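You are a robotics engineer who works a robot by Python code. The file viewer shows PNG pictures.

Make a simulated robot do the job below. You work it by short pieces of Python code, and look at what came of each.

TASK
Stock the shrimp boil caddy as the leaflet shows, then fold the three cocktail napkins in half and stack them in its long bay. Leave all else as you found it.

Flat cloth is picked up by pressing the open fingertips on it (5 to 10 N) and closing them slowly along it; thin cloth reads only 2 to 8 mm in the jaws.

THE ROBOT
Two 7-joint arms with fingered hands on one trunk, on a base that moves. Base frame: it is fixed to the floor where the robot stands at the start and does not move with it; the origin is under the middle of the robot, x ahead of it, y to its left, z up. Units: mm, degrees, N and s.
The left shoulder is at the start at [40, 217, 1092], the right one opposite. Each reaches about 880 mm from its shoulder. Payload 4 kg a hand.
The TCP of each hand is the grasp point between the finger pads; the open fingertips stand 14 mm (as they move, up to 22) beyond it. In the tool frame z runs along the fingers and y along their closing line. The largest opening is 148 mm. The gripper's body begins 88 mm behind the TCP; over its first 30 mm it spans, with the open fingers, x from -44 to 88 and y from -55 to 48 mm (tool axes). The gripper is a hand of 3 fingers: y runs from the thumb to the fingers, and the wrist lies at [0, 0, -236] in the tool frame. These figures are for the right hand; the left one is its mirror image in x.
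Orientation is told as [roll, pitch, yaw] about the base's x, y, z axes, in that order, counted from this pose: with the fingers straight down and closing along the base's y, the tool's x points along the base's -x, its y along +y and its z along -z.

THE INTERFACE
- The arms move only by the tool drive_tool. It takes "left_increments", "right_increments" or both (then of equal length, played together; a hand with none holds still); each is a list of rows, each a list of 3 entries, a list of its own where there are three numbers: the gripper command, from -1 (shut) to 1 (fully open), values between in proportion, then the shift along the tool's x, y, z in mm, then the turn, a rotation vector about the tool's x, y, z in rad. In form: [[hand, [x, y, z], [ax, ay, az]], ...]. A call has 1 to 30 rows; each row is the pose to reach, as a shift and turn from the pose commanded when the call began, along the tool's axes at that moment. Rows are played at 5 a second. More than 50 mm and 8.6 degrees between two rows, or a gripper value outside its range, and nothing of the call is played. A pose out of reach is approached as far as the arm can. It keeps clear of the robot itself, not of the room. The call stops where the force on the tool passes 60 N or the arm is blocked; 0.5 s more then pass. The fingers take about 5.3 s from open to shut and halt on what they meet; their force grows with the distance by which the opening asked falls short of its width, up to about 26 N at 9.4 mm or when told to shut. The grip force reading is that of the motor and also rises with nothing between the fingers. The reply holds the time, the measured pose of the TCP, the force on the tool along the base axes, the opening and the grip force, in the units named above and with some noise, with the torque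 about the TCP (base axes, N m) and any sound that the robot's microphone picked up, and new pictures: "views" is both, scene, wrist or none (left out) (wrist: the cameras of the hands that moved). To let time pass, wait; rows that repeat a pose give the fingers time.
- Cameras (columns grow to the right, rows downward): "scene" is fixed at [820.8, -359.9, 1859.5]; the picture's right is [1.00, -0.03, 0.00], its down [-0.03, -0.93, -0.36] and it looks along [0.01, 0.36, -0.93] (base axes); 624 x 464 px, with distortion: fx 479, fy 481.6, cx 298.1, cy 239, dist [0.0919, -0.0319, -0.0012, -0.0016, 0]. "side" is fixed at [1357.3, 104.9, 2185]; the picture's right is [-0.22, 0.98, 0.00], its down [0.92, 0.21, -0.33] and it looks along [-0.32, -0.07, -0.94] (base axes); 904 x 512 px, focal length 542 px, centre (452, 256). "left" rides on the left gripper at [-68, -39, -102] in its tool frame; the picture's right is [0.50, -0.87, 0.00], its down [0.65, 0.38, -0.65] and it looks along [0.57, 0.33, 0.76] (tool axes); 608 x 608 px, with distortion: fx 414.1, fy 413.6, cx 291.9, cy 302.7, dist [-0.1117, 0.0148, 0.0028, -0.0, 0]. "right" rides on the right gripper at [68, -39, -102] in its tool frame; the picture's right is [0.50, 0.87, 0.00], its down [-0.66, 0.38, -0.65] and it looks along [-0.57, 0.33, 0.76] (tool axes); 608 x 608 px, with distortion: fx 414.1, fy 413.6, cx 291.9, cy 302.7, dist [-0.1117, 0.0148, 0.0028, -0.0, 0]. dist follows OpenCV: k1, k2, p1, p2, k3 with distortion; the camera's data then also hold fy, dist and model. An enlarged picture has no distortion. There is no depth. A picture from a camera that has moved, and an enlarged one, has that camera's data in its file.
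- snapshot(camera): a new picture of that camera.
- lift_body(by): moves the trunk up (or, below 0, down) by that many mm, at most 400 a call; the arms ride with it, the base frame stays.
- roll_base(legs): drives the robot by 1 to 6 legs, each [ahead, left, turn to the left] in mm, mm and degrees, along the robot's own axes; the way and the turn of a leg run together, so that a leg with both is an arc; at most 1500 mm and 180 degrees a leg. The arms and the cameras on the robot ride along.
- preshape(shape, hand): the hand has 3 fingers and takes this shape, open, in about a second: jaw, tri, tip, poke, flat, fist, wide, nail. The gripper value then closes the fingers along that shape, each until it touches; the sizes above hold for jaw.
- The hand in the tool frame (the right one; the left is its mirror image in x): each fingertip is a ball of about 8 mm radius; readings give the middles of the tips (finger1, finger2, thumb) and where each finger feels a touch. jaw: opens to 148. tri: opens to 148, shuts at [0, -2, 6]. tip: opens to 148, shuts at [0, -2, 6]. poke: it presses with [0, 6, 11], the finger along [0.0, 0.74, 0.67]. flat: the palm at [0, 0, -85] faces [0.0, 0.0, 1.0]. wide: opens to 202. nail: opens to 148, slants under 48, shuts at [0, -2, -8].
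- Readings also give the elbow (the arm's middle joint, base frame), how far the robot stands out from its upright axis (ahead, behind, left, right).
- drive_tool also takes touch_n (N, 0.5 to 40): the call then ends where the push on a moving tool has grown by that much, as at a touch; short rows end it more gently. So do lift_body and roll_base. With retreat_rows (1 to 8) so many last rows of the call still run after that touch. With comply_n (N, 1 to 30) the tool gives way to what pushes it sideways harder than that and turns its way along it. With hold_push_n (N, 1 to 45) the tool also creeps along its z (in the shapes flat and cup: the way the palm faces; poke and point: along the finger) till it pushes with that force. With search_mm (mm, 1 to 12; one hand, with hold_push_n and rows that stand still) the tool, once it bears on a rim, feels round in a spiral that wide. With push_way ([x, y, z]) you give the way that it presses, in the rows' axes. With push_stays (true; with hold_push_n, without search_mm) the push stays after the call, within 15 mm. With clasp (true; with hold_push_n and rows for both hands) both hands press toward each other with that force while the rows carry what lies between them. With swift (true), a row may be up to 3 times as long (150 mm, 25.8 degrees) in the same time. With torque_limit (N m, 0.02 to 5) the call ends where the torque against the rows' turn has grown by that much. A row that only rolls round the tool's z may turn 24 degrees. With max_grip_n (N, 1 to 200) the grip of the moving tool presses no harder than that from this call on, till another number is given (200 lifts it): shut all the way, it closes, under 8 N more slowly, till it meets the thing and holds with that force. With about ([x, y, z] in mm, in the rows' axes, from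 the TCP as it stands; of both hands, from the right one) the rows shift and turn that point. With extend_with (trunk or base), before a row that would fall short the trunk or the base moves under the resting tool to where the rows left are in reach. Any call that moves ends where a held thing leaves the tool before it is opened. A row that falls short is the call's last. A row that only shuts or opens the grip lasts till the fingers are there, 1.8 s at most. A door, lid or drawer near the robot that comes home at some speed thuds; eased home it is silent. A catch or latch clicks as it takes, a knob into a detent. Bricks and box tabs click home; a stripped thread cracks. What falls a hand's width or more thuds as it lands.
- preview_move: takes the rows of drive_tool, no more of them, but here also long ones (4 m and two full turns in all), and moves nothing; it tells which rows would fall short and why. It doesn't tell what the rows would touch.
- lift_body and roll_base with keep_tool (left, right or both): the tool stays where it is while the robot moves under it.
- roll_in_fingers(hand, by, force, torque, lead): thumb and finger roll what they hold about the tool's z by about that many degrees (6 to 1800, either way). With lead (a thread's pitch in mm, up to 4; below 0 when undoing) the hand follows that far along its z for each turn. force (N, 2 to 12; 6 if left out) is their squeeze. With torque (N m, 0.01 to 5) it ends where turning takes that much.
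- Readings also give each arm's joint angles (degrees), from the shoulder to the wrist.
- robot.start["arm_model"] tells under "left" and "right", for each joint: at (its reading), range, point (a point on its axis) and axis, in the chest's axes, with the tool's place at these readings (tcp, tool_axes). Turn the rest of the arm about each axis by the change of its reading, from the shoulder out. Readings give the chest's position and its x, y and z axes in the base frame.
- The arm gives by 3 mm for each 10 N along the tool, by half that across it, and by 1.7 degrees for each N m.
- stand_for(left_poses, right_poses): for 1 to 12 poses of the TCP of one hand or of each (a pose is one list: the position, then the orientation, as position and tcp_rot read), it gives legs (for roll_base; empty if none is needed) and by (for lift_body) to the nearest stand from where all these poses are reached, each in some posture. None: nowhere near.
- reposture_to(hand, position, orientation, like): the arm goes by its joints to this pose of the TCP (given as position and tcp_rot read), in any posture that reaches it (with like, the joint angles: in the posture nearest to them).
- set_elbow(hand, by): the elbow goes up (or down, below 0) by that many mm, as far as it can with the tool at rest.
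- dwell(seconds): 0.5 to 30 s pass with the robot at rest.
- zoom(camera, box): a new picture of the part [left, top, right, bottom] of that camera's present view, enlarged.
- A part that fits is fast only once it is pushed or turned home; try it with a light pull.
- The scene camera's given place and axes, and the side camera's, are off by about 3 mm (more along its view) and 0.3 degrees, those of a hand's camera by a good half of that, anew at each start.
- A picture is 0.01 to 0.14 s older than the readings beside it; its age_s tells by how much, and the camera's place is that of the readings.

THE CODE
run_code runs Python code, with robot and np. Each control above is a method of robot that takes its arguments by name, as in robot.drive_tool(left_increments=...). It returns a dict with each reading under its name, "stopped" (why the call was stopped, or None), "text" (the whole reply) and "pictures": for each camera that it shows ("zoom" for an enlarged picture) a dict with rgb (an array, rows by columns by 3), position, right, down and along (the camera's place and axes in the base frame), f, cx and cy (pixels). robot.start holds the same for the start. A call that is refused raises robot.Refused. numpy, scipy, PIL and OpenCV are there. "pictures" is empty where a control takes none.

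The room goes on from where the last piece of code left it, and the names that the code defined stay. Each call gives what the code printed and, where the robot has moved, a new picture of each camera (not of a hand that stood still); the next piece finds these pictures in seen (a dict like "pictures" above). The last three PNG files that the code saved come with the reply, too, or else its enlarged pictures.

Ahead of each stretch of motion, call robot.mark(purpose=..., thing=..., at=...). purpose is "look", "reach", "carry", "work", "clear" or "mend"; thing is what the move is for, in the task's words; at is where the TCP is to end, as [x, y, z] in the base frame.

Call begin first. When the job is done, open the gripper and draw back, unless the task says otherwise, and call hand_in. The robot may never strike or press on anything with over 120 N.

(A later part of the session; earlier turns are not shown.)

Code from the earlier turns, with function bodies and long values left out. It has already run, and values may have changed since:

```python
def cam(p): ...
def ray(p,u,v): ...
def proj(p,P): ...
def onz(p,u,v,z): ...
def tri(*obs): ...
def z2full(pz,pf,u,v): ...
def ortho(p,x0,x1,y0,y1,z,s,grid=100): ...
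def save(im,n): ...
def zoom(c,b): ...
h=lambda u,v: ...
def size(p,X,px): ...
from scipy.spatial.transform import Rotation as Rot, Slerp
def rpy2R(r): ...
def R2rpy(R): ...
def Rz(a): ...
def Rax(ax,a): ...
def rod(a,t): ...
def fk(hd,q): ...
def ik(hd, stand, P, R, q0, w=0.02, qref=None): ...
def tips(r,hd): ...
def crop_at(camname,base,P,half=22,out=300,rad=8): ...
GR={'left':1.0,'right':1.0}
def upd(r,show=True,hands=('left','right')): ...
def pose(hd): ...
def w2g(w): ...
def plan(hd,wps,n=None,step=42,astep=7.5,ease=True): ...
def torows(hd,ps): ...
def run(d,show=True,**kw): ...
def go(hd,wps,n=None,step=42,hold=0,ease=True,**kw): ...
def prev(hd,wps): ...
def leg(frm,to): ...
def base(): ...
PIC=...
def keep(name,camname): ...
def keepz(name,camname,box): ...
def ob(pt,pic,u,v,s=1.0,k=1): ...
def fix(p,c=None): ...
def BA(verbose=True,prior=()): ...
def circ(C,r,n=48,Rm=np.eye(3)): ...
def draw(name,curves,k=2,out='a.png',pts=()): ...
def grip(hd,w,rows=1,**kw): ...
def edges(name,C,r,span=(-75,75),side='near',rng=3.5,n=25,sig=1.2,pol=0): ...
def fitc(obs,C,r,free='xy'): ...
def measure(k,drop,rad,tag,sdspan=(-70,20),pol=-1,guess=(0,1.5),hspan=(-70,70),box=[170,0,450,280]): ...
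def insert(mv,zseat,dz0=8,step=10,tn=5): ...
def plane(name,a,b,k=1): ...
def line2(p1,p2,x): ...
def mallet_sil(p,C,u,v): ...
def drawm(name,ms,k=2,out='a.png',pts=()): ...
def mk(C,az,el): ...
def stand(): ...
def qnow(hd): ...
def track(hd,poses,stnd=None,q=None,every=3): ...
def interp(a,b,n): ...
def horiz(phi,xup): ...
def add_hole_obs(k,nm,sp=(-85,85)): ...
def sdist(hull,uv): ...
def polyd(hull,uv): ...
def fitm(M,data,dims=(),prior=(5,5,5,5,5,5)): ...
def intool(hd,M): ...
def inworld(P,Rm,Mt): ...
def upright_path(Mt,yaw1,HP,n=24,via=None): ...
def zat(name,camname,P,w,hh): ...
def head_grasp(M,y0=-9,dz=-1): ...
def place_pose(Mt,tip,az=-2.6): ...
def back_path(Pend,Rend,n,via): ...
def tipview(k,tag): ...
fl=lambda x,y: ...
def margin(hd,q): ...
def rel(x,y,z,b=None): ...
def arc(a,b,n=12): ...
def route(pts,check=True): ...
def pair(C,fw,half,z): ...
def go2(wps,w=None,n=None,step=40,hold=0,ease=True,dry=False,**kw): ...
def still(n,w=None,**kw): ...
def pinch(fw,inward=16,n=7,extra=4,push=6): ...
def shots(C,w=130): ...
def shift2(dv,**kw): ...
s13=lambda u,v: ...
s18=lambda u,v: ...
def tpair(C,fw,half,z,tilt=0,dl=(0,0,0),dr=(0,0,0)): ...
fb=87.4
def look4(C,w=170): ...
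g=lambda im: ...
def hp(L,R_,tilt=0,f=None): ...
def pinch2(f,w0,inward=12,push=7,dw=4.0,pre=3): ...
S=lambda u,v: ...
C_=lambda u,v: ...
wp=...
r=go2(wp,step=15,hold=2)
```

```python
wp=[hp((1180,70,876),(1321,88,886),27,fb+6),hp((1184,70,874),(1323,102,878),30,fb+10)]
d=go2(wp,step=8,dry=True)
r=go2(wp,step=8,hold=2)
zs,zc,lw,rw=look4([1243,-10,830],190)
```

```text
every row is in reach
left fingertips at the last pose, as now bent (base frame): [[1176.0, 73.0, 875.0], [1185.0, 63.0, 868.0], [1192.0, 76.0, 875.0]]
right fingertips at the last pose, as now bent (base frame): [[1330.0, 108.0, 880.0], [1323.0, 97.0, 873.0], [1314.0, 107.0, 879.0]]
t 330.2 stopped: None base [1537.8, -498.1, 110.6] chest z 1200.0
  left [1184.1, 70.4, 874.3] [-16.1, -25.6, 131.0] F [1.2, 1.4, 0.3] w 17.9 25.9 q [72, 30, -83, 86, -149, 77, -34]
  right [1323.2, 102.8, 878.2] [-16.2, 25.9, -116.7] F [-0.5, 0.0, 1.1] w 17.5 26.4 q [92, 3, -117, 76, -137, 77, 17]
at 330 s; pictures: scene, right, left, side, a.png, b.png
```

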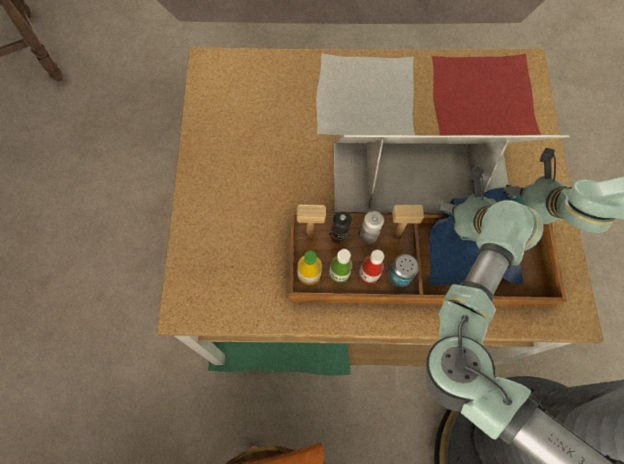

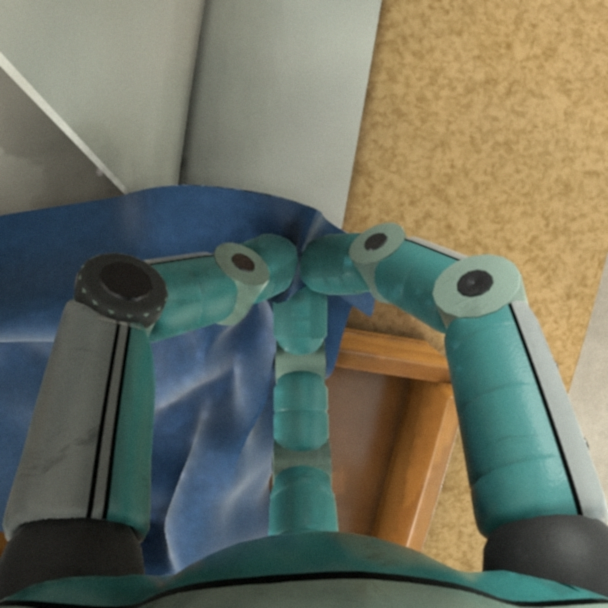

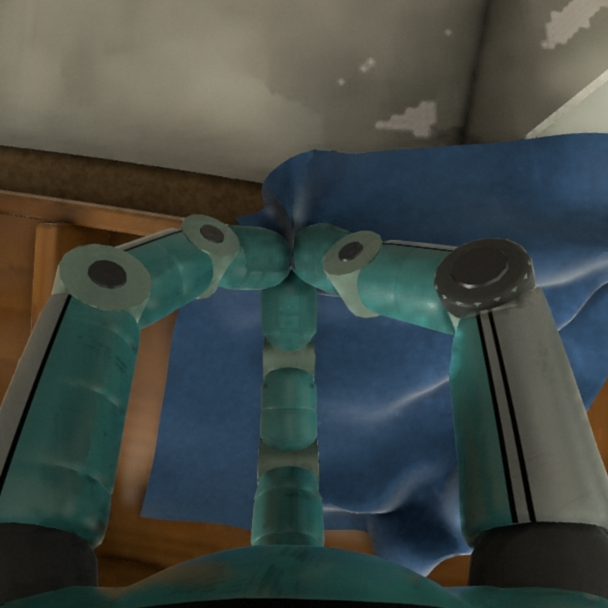

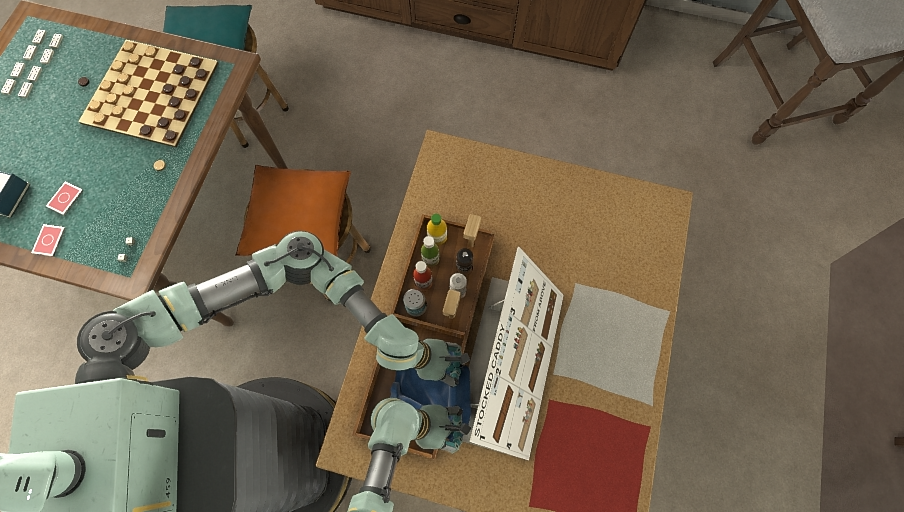

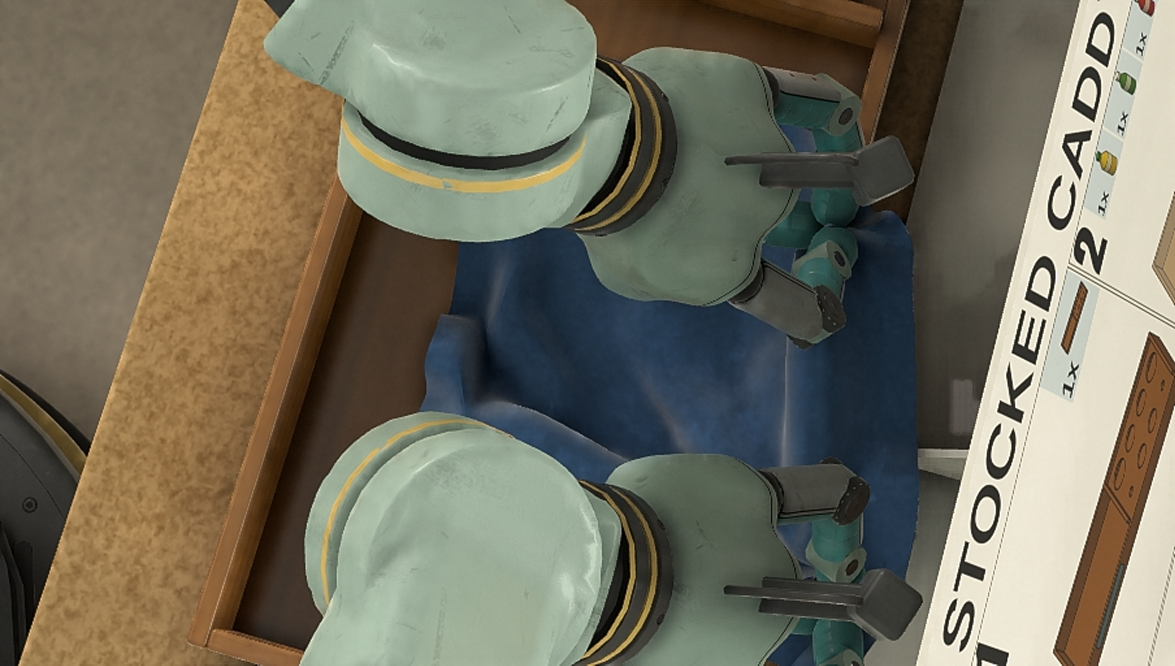

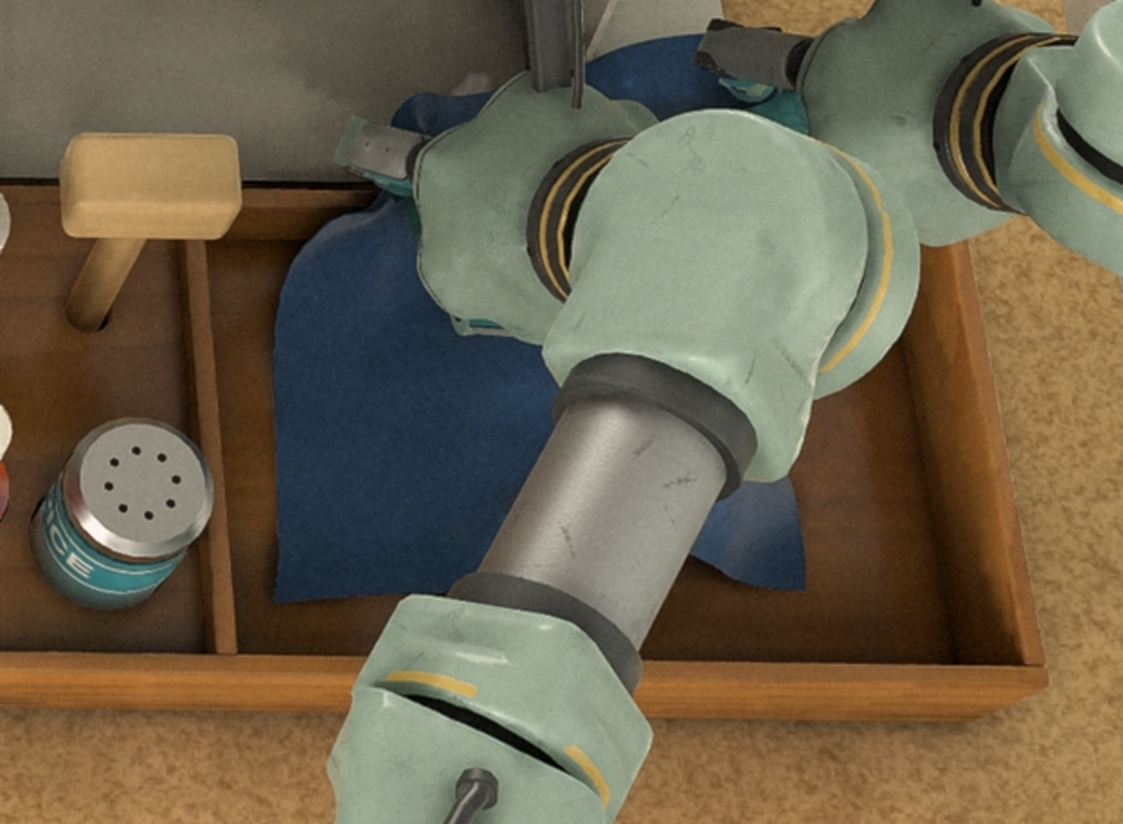

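```python
def wp_(L,R_,tilt=0,f=None):
    f=fb if f is None else f
    l=np.array([-np.sin(np.radians(f)),np.cos(np.radians(f)),0]); Rt=Rot.from_rotvec(-np.radians(tilt)*l).as_matrix()
    return {'left':(np.array(L,float),Rt@rpy2R([0,0,f])),'right':(np.array(R_,float),Rt@rpy2R([0,0,f+180]))}
robot.mark(purpose='mend',thing='blue napkin (let go, to take it by its middle line)',at=[1237,-35,900])
d={}
for hd in ('left','right'):
    P,Rm=pose(hd); d[hd]=[(P+[0,0,z],Rm,w2g(40)) for z in (0,0,0,4,14)]
r=run(d)
wp=[hp((1176,45,915),(1326,65,918),24,fb+4),wp_((1148,-35,905),(1326,-35,905),0)]
d=go2(wp,step=25,dry=True)
r=go2(wp,step=25,hold=1)
zs,zc,lw,rw=look4([1243,0,830],190)
```

```text
t 332.4 stopped: None base [1537.8, -498.1, 110.6] chest z 1200.0
  left [1183.6, 69.8, 888.5] [-16.2, -25.6, 131.0] F [0.5, 1.0, -0.4] w 40.9 0.1 q [74, 30, -83, 87, -148, 79, -34]
  right [1323.9, 102.4, 892.2] [-16.2, 25.9, -116.7] F [0.6, 1.1, 0.3] w 39.8 0.1 q [94, 4, -116, 78, -136, 78, 16]
every row is in reach
left fingertips at the last pose, as now bent (base frame): [[1134.0, -9.0, 899.0], [1133.0, -58.0, 900.0], [1176.0, -36.0, 899.0]]
right fingertips at the last pose, as now bent (base frame): [[1341.0, -10.0, 899.0], [1339.0, -59.0, 899.0], [1298.0, -33.0, 899.0]]
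t 334.7 stopped: None base [1537.8, -498.1, 110.6] chest z 1200.0
  left [1147.9, -34.4, 905.0] [0.0, -0.3, 87.3] F [0.0, 0.5, 0.3] w 40.9 0.1 q [88, 33, -98, 82, -120, 97, -94]
  right [1325.9, -34.5, 905.7] [-0.1, -0.1, -92.6] F [0.4, 1.2, 0.1] w 39.8 0.0 q [95, 4, -108, 81, -108, 86, -17]
at 335 s; pictures: scene, right, left, side, a.png, b.png
```

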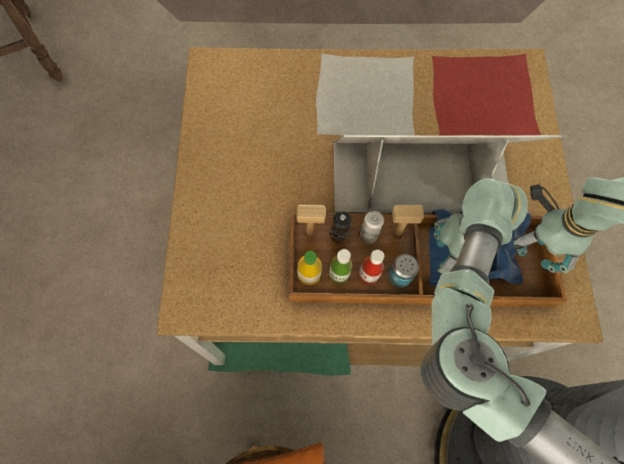

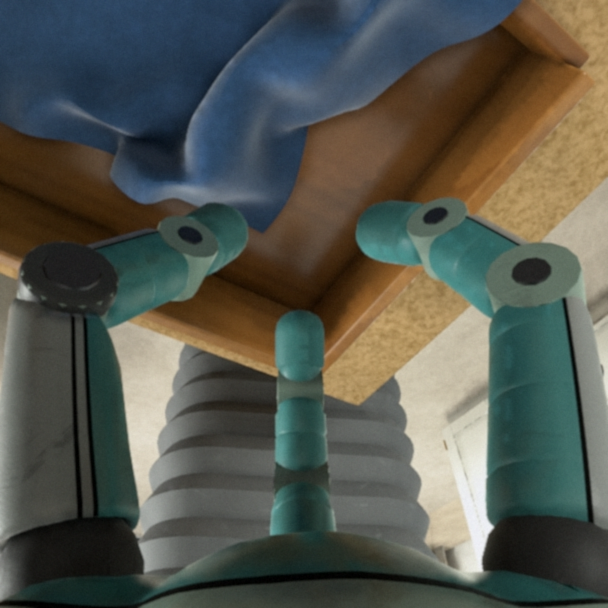

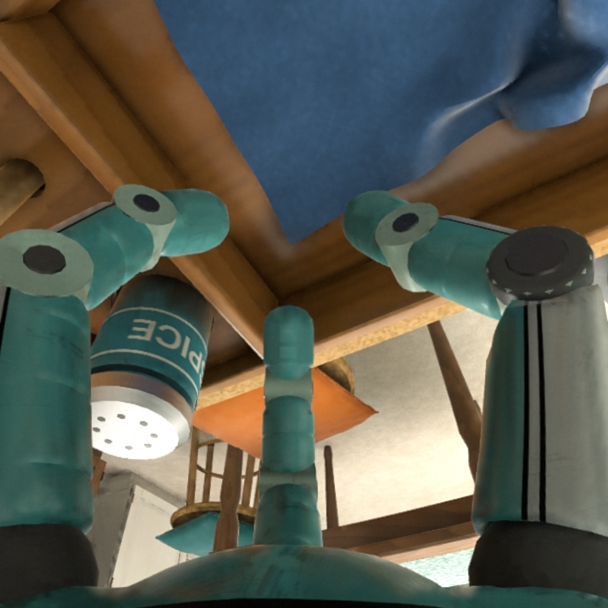

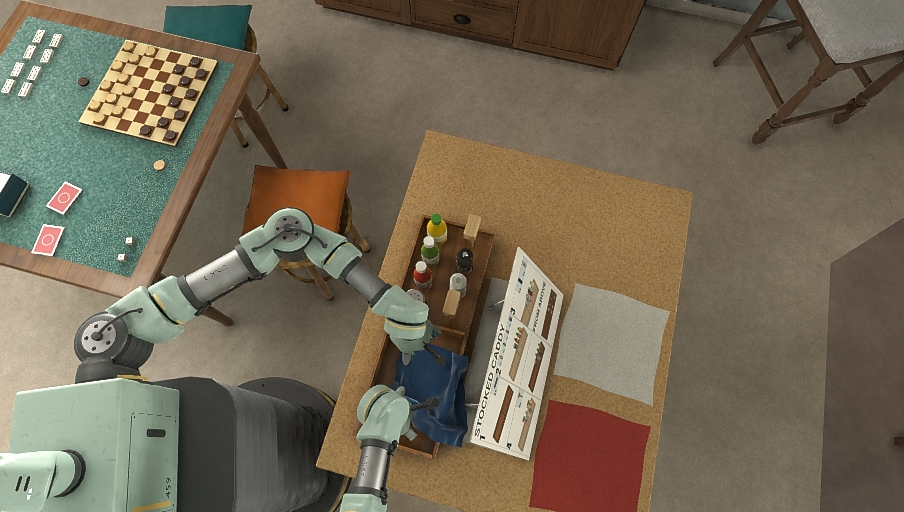

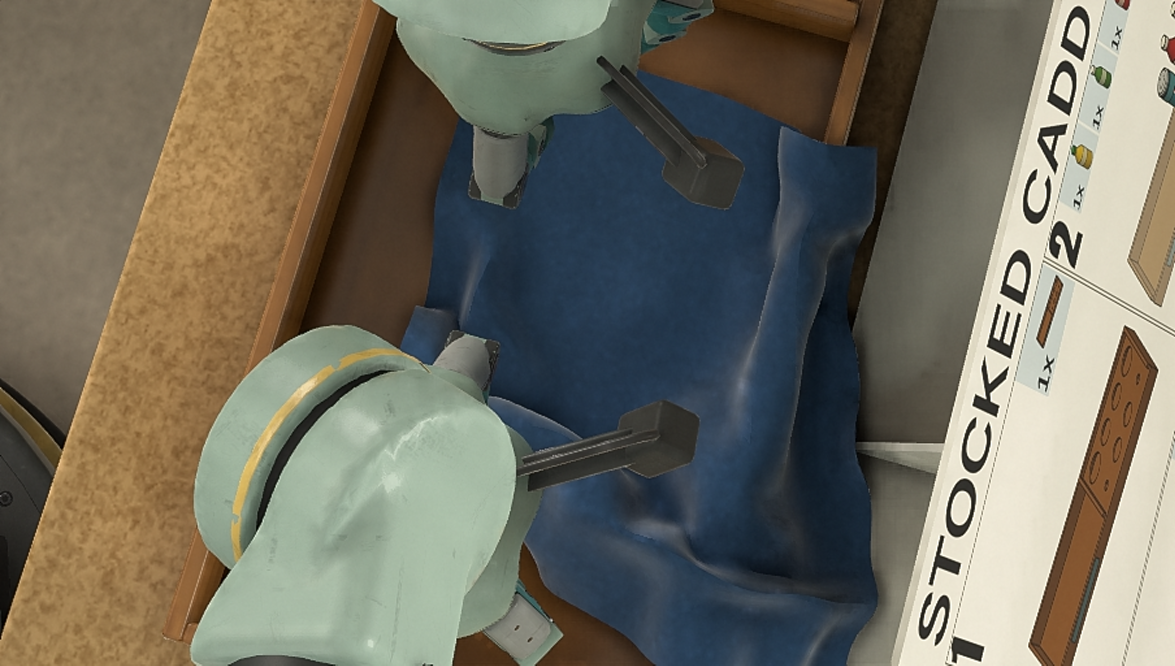

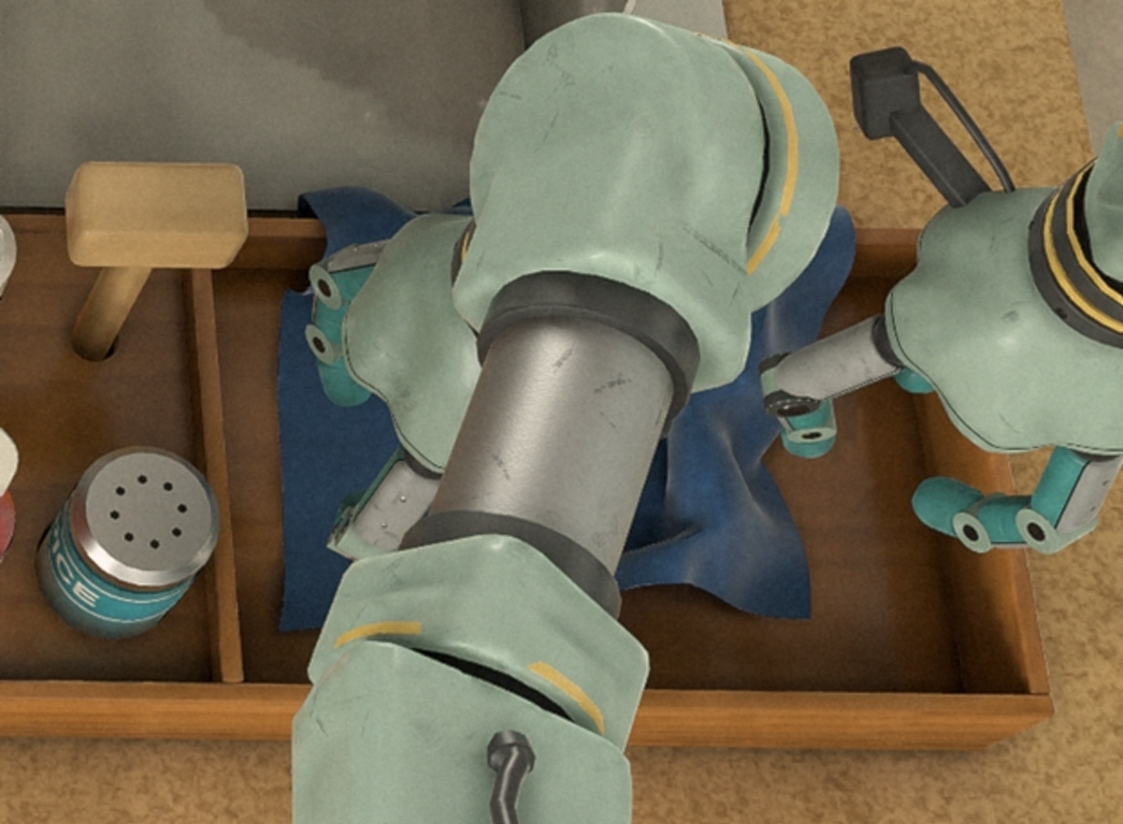

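```python
zat('zs2','side',[1255,10,830],220,125); zs2=fix(PIC['zs2'])
os_=[g(ortho(p,1090,1410,-130,130,812,0.42,grid=50)) for p in (zs2,zc,lw,rw)]
save(np.vstack([np.hstack(os_[:2]),np.hstack(os_[2:])]),'a.png')
```

```text
at 335 s; pictures: a.png
```

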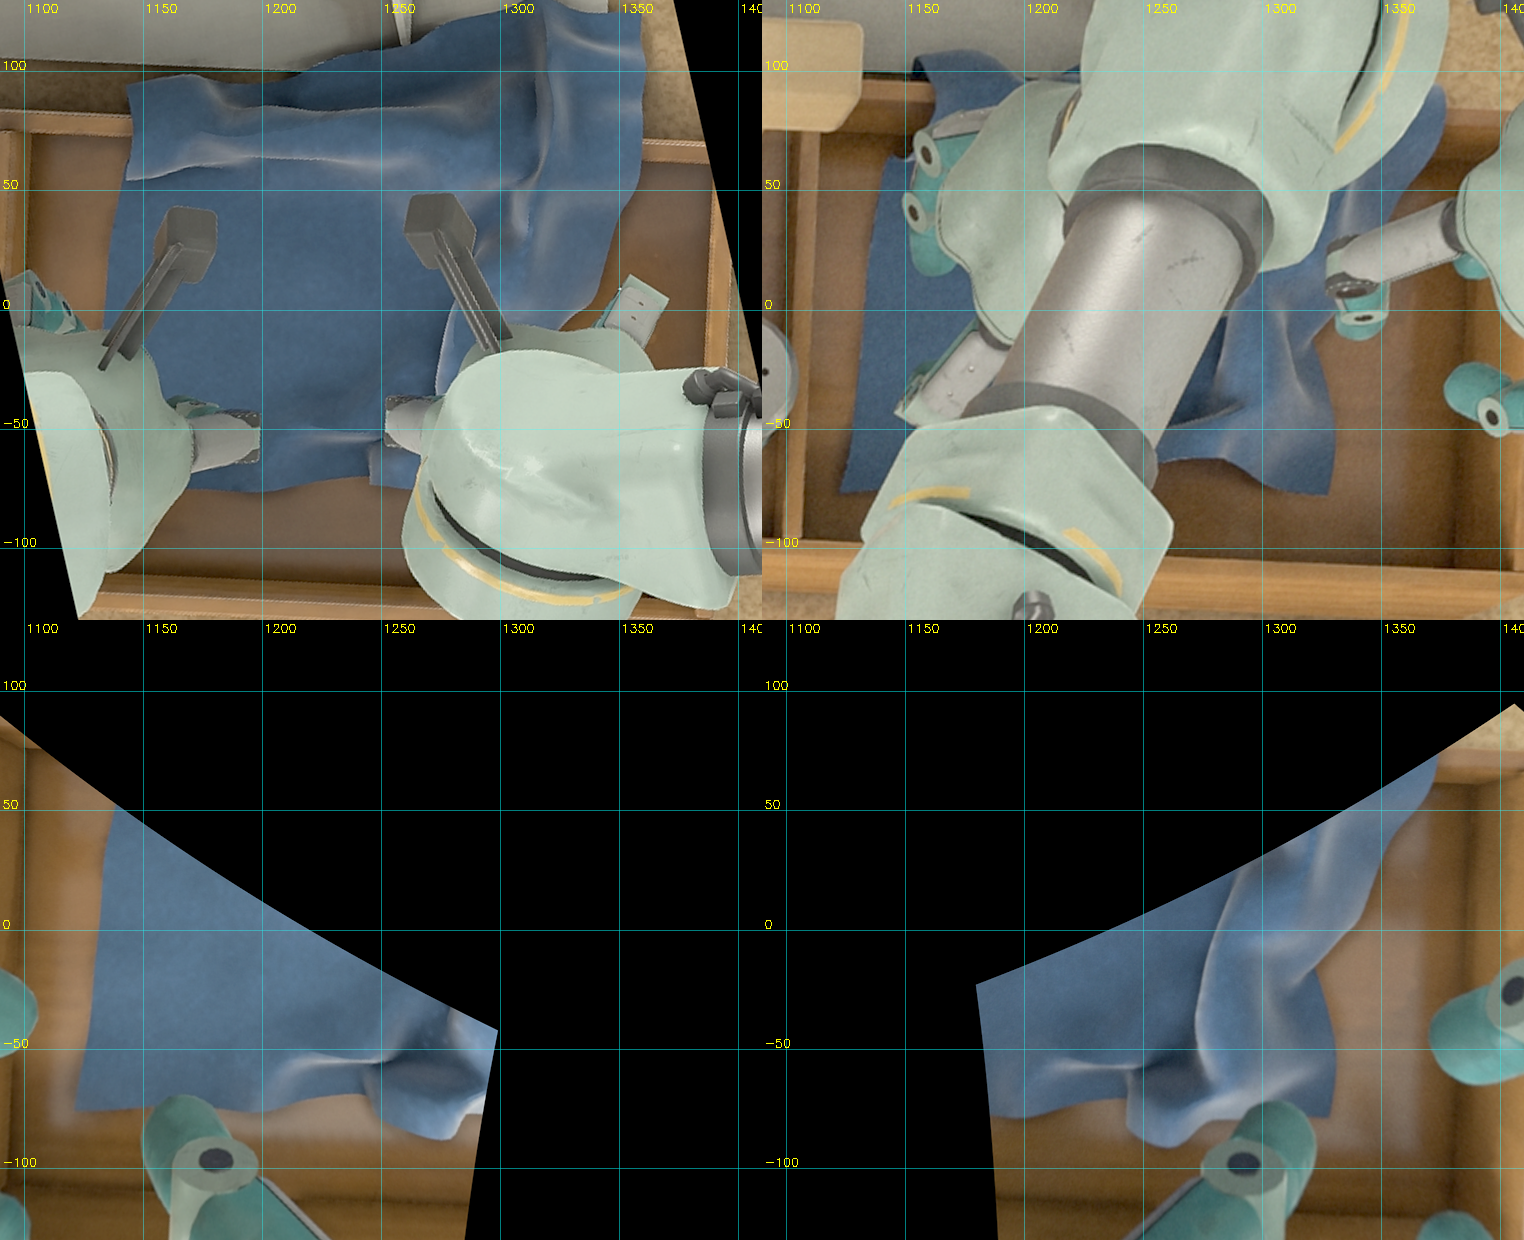

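```python
robot.mark(purpose='mend',thing='blue napkin (smooth it and slide it back)',at=[1245,-70,824])
r=go2([wp_((1143,-35,836),(1314,-47,836))],w=17,step=25,hold=1)
r=go2([wp_((1143,-35,820),(1314,-47,820))],n=4,ease=False,touch_n=3)
d={}
for hd,dv in (('left',(-3,-29,0)),('right',(36,-28,0))):
    P,Rm=pose(hd); d[hd]=[(P+np.array(dv)*t,Rm,GR[hd]) for t in [0,0,0]+list(np.linspace(0,1,9)[1:])+[1]]
r=run(d,hold_push_n=3.5)
r=go2([wp_((1141,-60,850),(1348,-70,850)),wp_((1150,-15,878),(1345,-20,878))],w=[17,40],step=20)
zs,zc,lw,rw=look4([1243,0,830],200)
os_=[g(ortho(p,1090,1410,-130,130,812,0.42,grid=50)) for p in (zs,zc,lw,rw)]
save(np.vstack([np.hstack(os_[:2]),np.hstack(os_[2:])]),'c.png')
```

```text
t 336.2 stopped: None base [1537.8, -498.1, 110.6] chest z 1200.0
  left [1143.2, -35.8, 835.7] [0.0, 0.3, 87.3] F [-0.8, 0.4, 0.9] w 16.8 0.0 q [81, 31, -98, 77, -122, 90, -93]
  right [1313.4, -47.2, 835.7] [-0.1, -0.1, -92.6] F [0.2, 1.1, 0.4] w 17.7 0.1 q [87, 1, -111, 77, -111, 81, -14]
t 337.7 stopped: stopped in row 4 (right hand): the force on the tool changed by as much as was asked; the commanded pose now lies on the row's line, as far along as the tool got base [1537.8, -498.1, 110.6] chest z 1200.0
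  left [1142.4, -35.1, 825.7] [0.0, 0.3, 87.3] F [-0.6, 0.5, 1.1] w 17.5 0.0 q [80, 31, -98, 76, -122, 89, -93]
  right [1313.9, -46.4, 825.5] [-0.1, -0.1, -92.6] F [1.3, 0.5, 2.7] w 18.2 0.1 q [86, 1, -111, 76, -112, 81, -14]
t 340.7 stopped: None base [1537.8, -498.1, 110.6] chest z 1200.0
  left [1140.9, -63.4, 825.4] [0.0, -0.1, 87.7] F [0.1, 2.3, 2.4] w 17.2 0.1 q [80, 36, -99, 84, -123, 89, -89]
  right [1350.3, -73.1, 824.6] [-0.1, -0.2, -92.6] F [-0.8, 4.6, 5.0] w 16.3 0.1 q [87, 6, -112, 89, -116, 80, -5]
   left_touch [None, [47.0, 23.3, -32.7], None]
   right_touch [[39.5, 30.9, -34.0], [-47.1, 22.5, -32.9], None]
t 342.7 stopped: None base [1537.8, -498.1, 110.6] chest z 1200.0
  left [1149.5, -15.6, 876.9] [-0.1, 0.3, 87.2] F [-0.8, -0.6, -0.1] w 39.3 0.0 q [86, 29, -99, 74, -119, 94, -96]
  right [1344.8, -22.0, 876.0] [0.0, 0.2, -92.6] F [0.5, 0.7, -0.2] w 40.7 0.1 q [92, 6, -110, 82, -109, 83, -17]
at 343 s; pictures: scene, right, left, side, a.png, b.png, c.png
```

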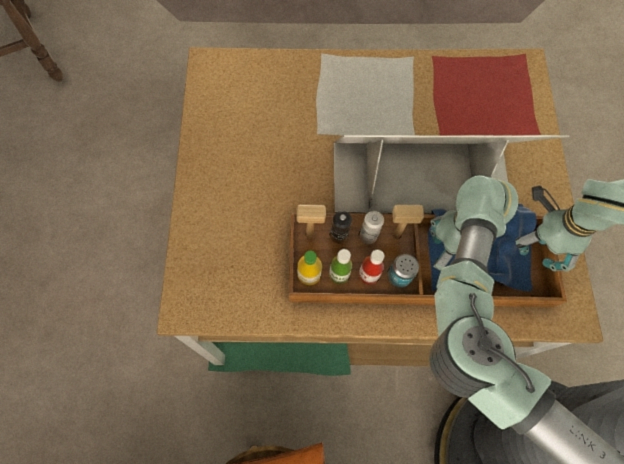

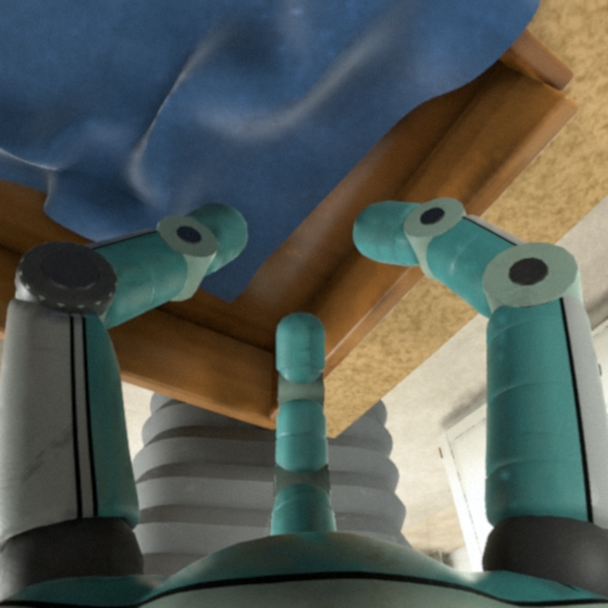

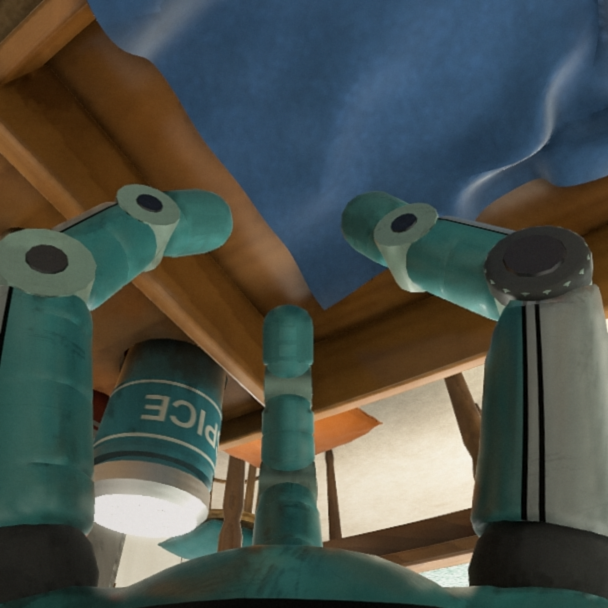

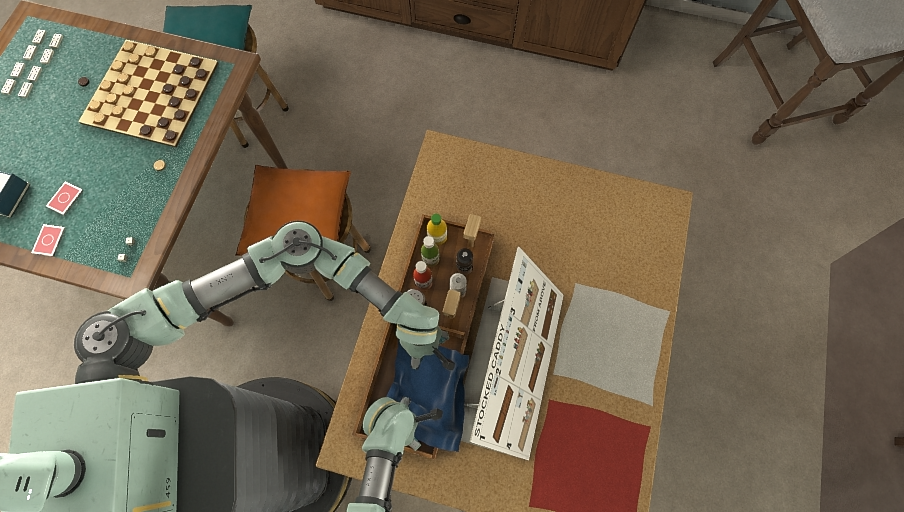

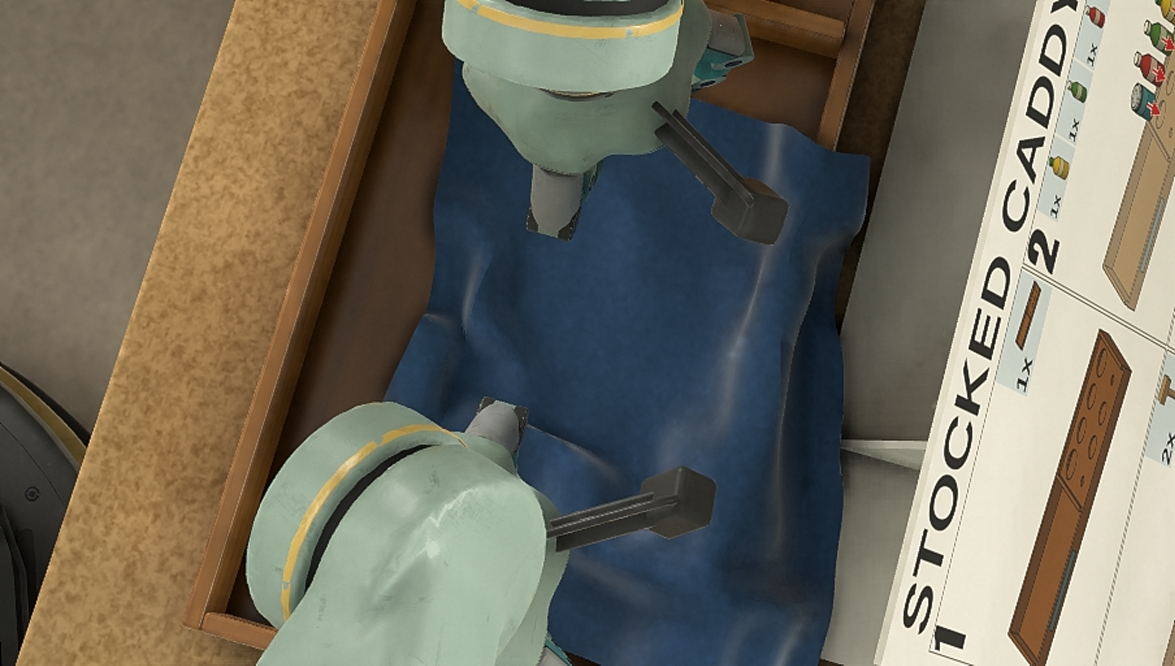

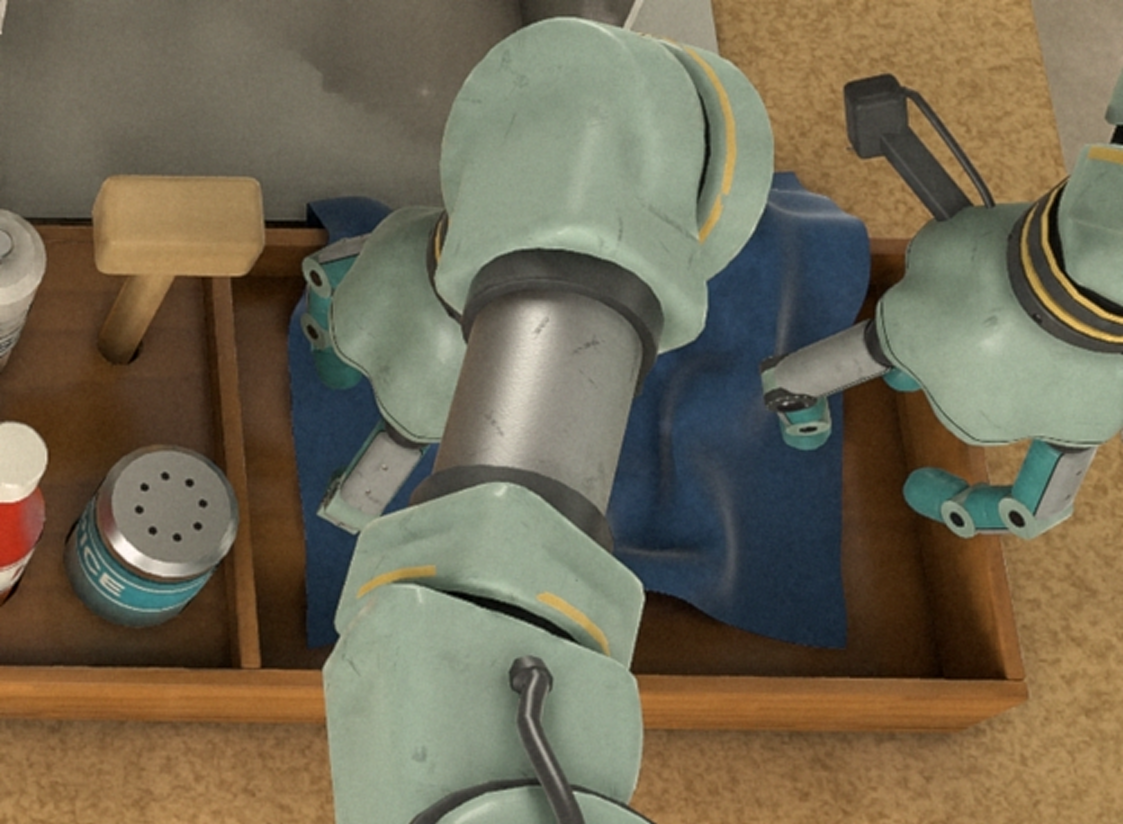

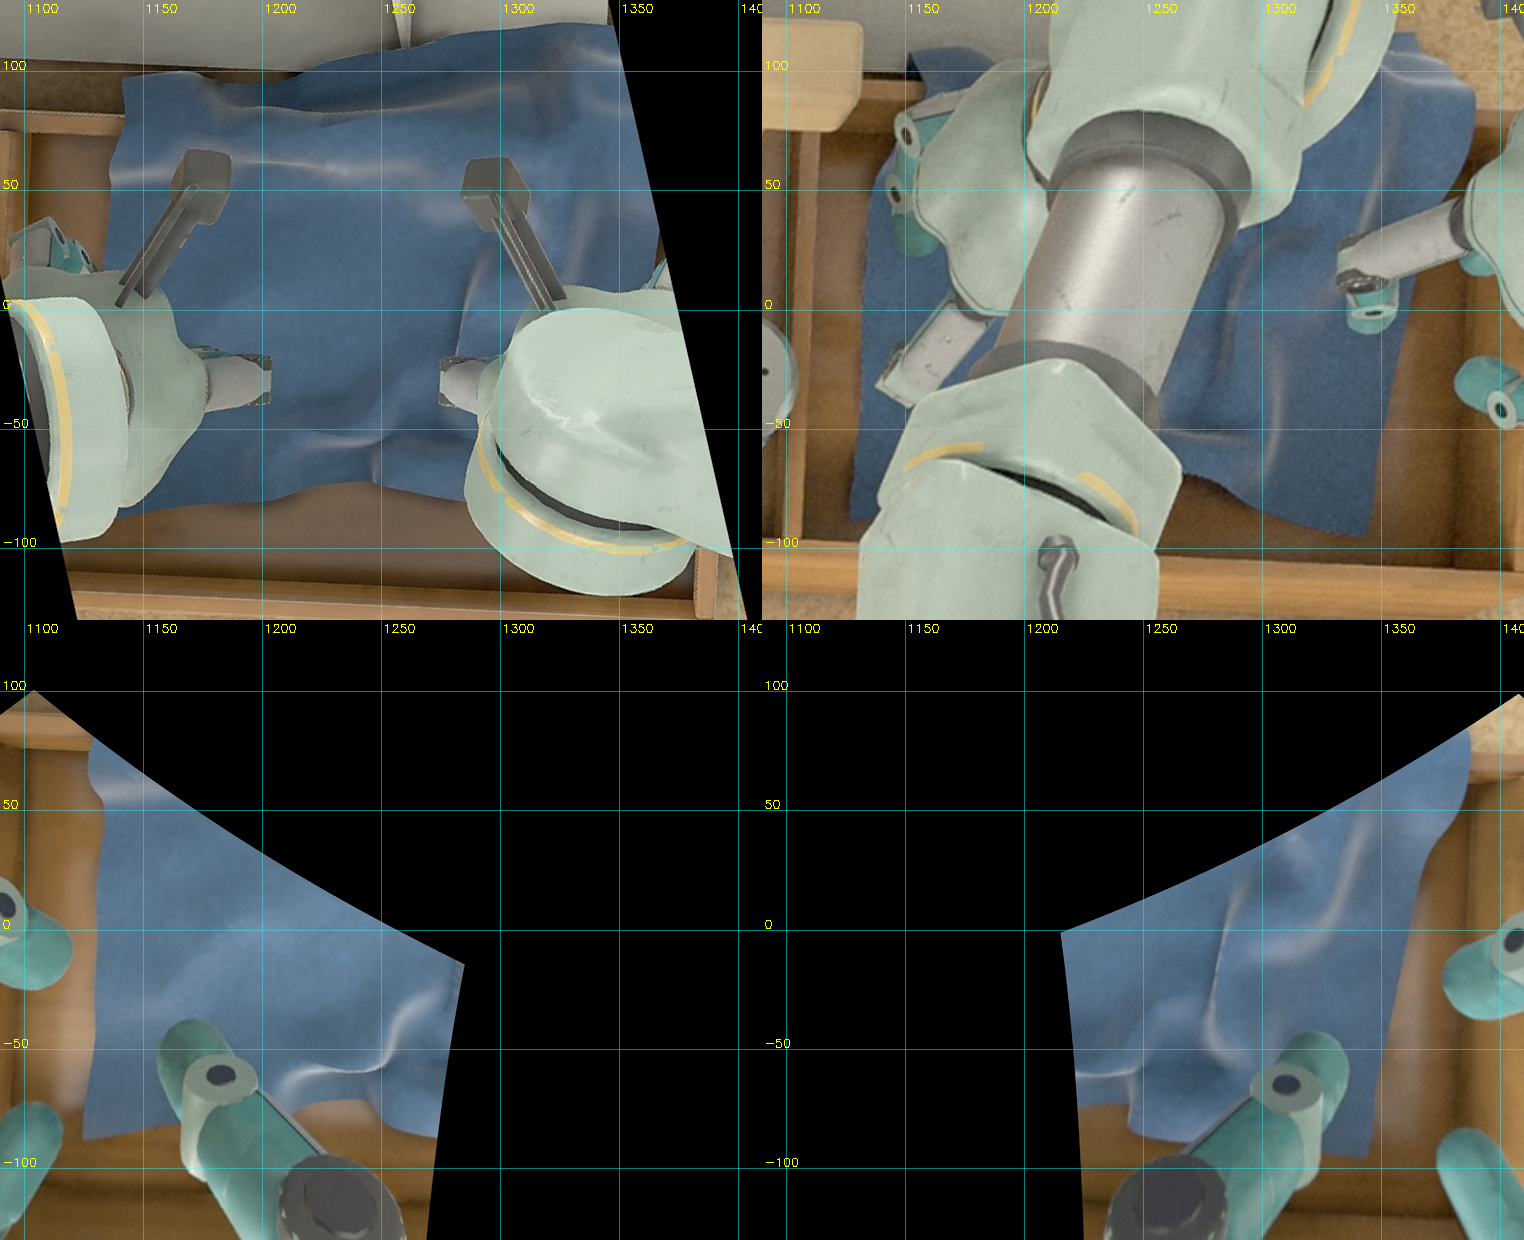

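```python
robot.mark(purpose='reach',thing='blue napkin (ends of its middle line)',at=[1245,20,825])
r=go2([wp_((1152,18,852),(1339,10,852)),wp_((1152,24,838),(1339,15,838))],w=42,step=15)
r=go2([wp_((1152,25,820),(1339,16,820))],n=5,ease=False,touch_n=3)
print(r.get('left_touch'),r.get('right_touch'))
zs,zc,lw,rw=look4([1243,0,830],200)
os_=[g(ortho(p,1090,1410,-130,130,812,0.42,grid=50)) for p in (zs,zc,lw,rw)]
save(np.vstack([np.hstack(os_[:2]),np.hstack(os_[2:])]),'c.png')
```

```text
t 344.4 stopped: None base [1537.8, -498.1, 110.6] chest z 1200.0
  left [1151.8, 24.7, 838.3] [0.3, -0.2, 87.6] F [-0.1, 0.0, 0.5] w 40.9 0.1 q [82, 21, -99, 57, -118, 90, -102]
  right [1338.9, 15.0, 837.5] [0.0, 0.2, -92.6] F [-0.2, 0.6, 1.0] w 42.1 0.0 q [88, 4, -112, 69, -108, 81, -26]
t 346.1 stopped: stopped in row 5 (left hand): the force on the tool changed by as much as was asked; the commanded pose now lies on the row's line, as far along as the tool got base [1537.8, -498.2, 110.6] chest z 1200.0
  left [1151.5, 24.2, 825.7] [0.0, -0.3, 87.5] F [0.0, -1.7, 2.3] w 41.4 0.0 q [80, 20, -98, 56, -117, 89, -103]
  right [1338.8, 14.8, 825.6] [0.2, 0.1, -92.8] F [0.9, -1.2, 1.5] w 42.8 0.1 q [86, 4, -112, 67, -108, 80, -26]
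   left_touch [[-48.6, 23.2, -17.7], None, None]
[[-48.6, 23.2, -17.7], None, None] None
at 346 s; pictures: scene, right, left, side, a.png, b.png, c.png
```

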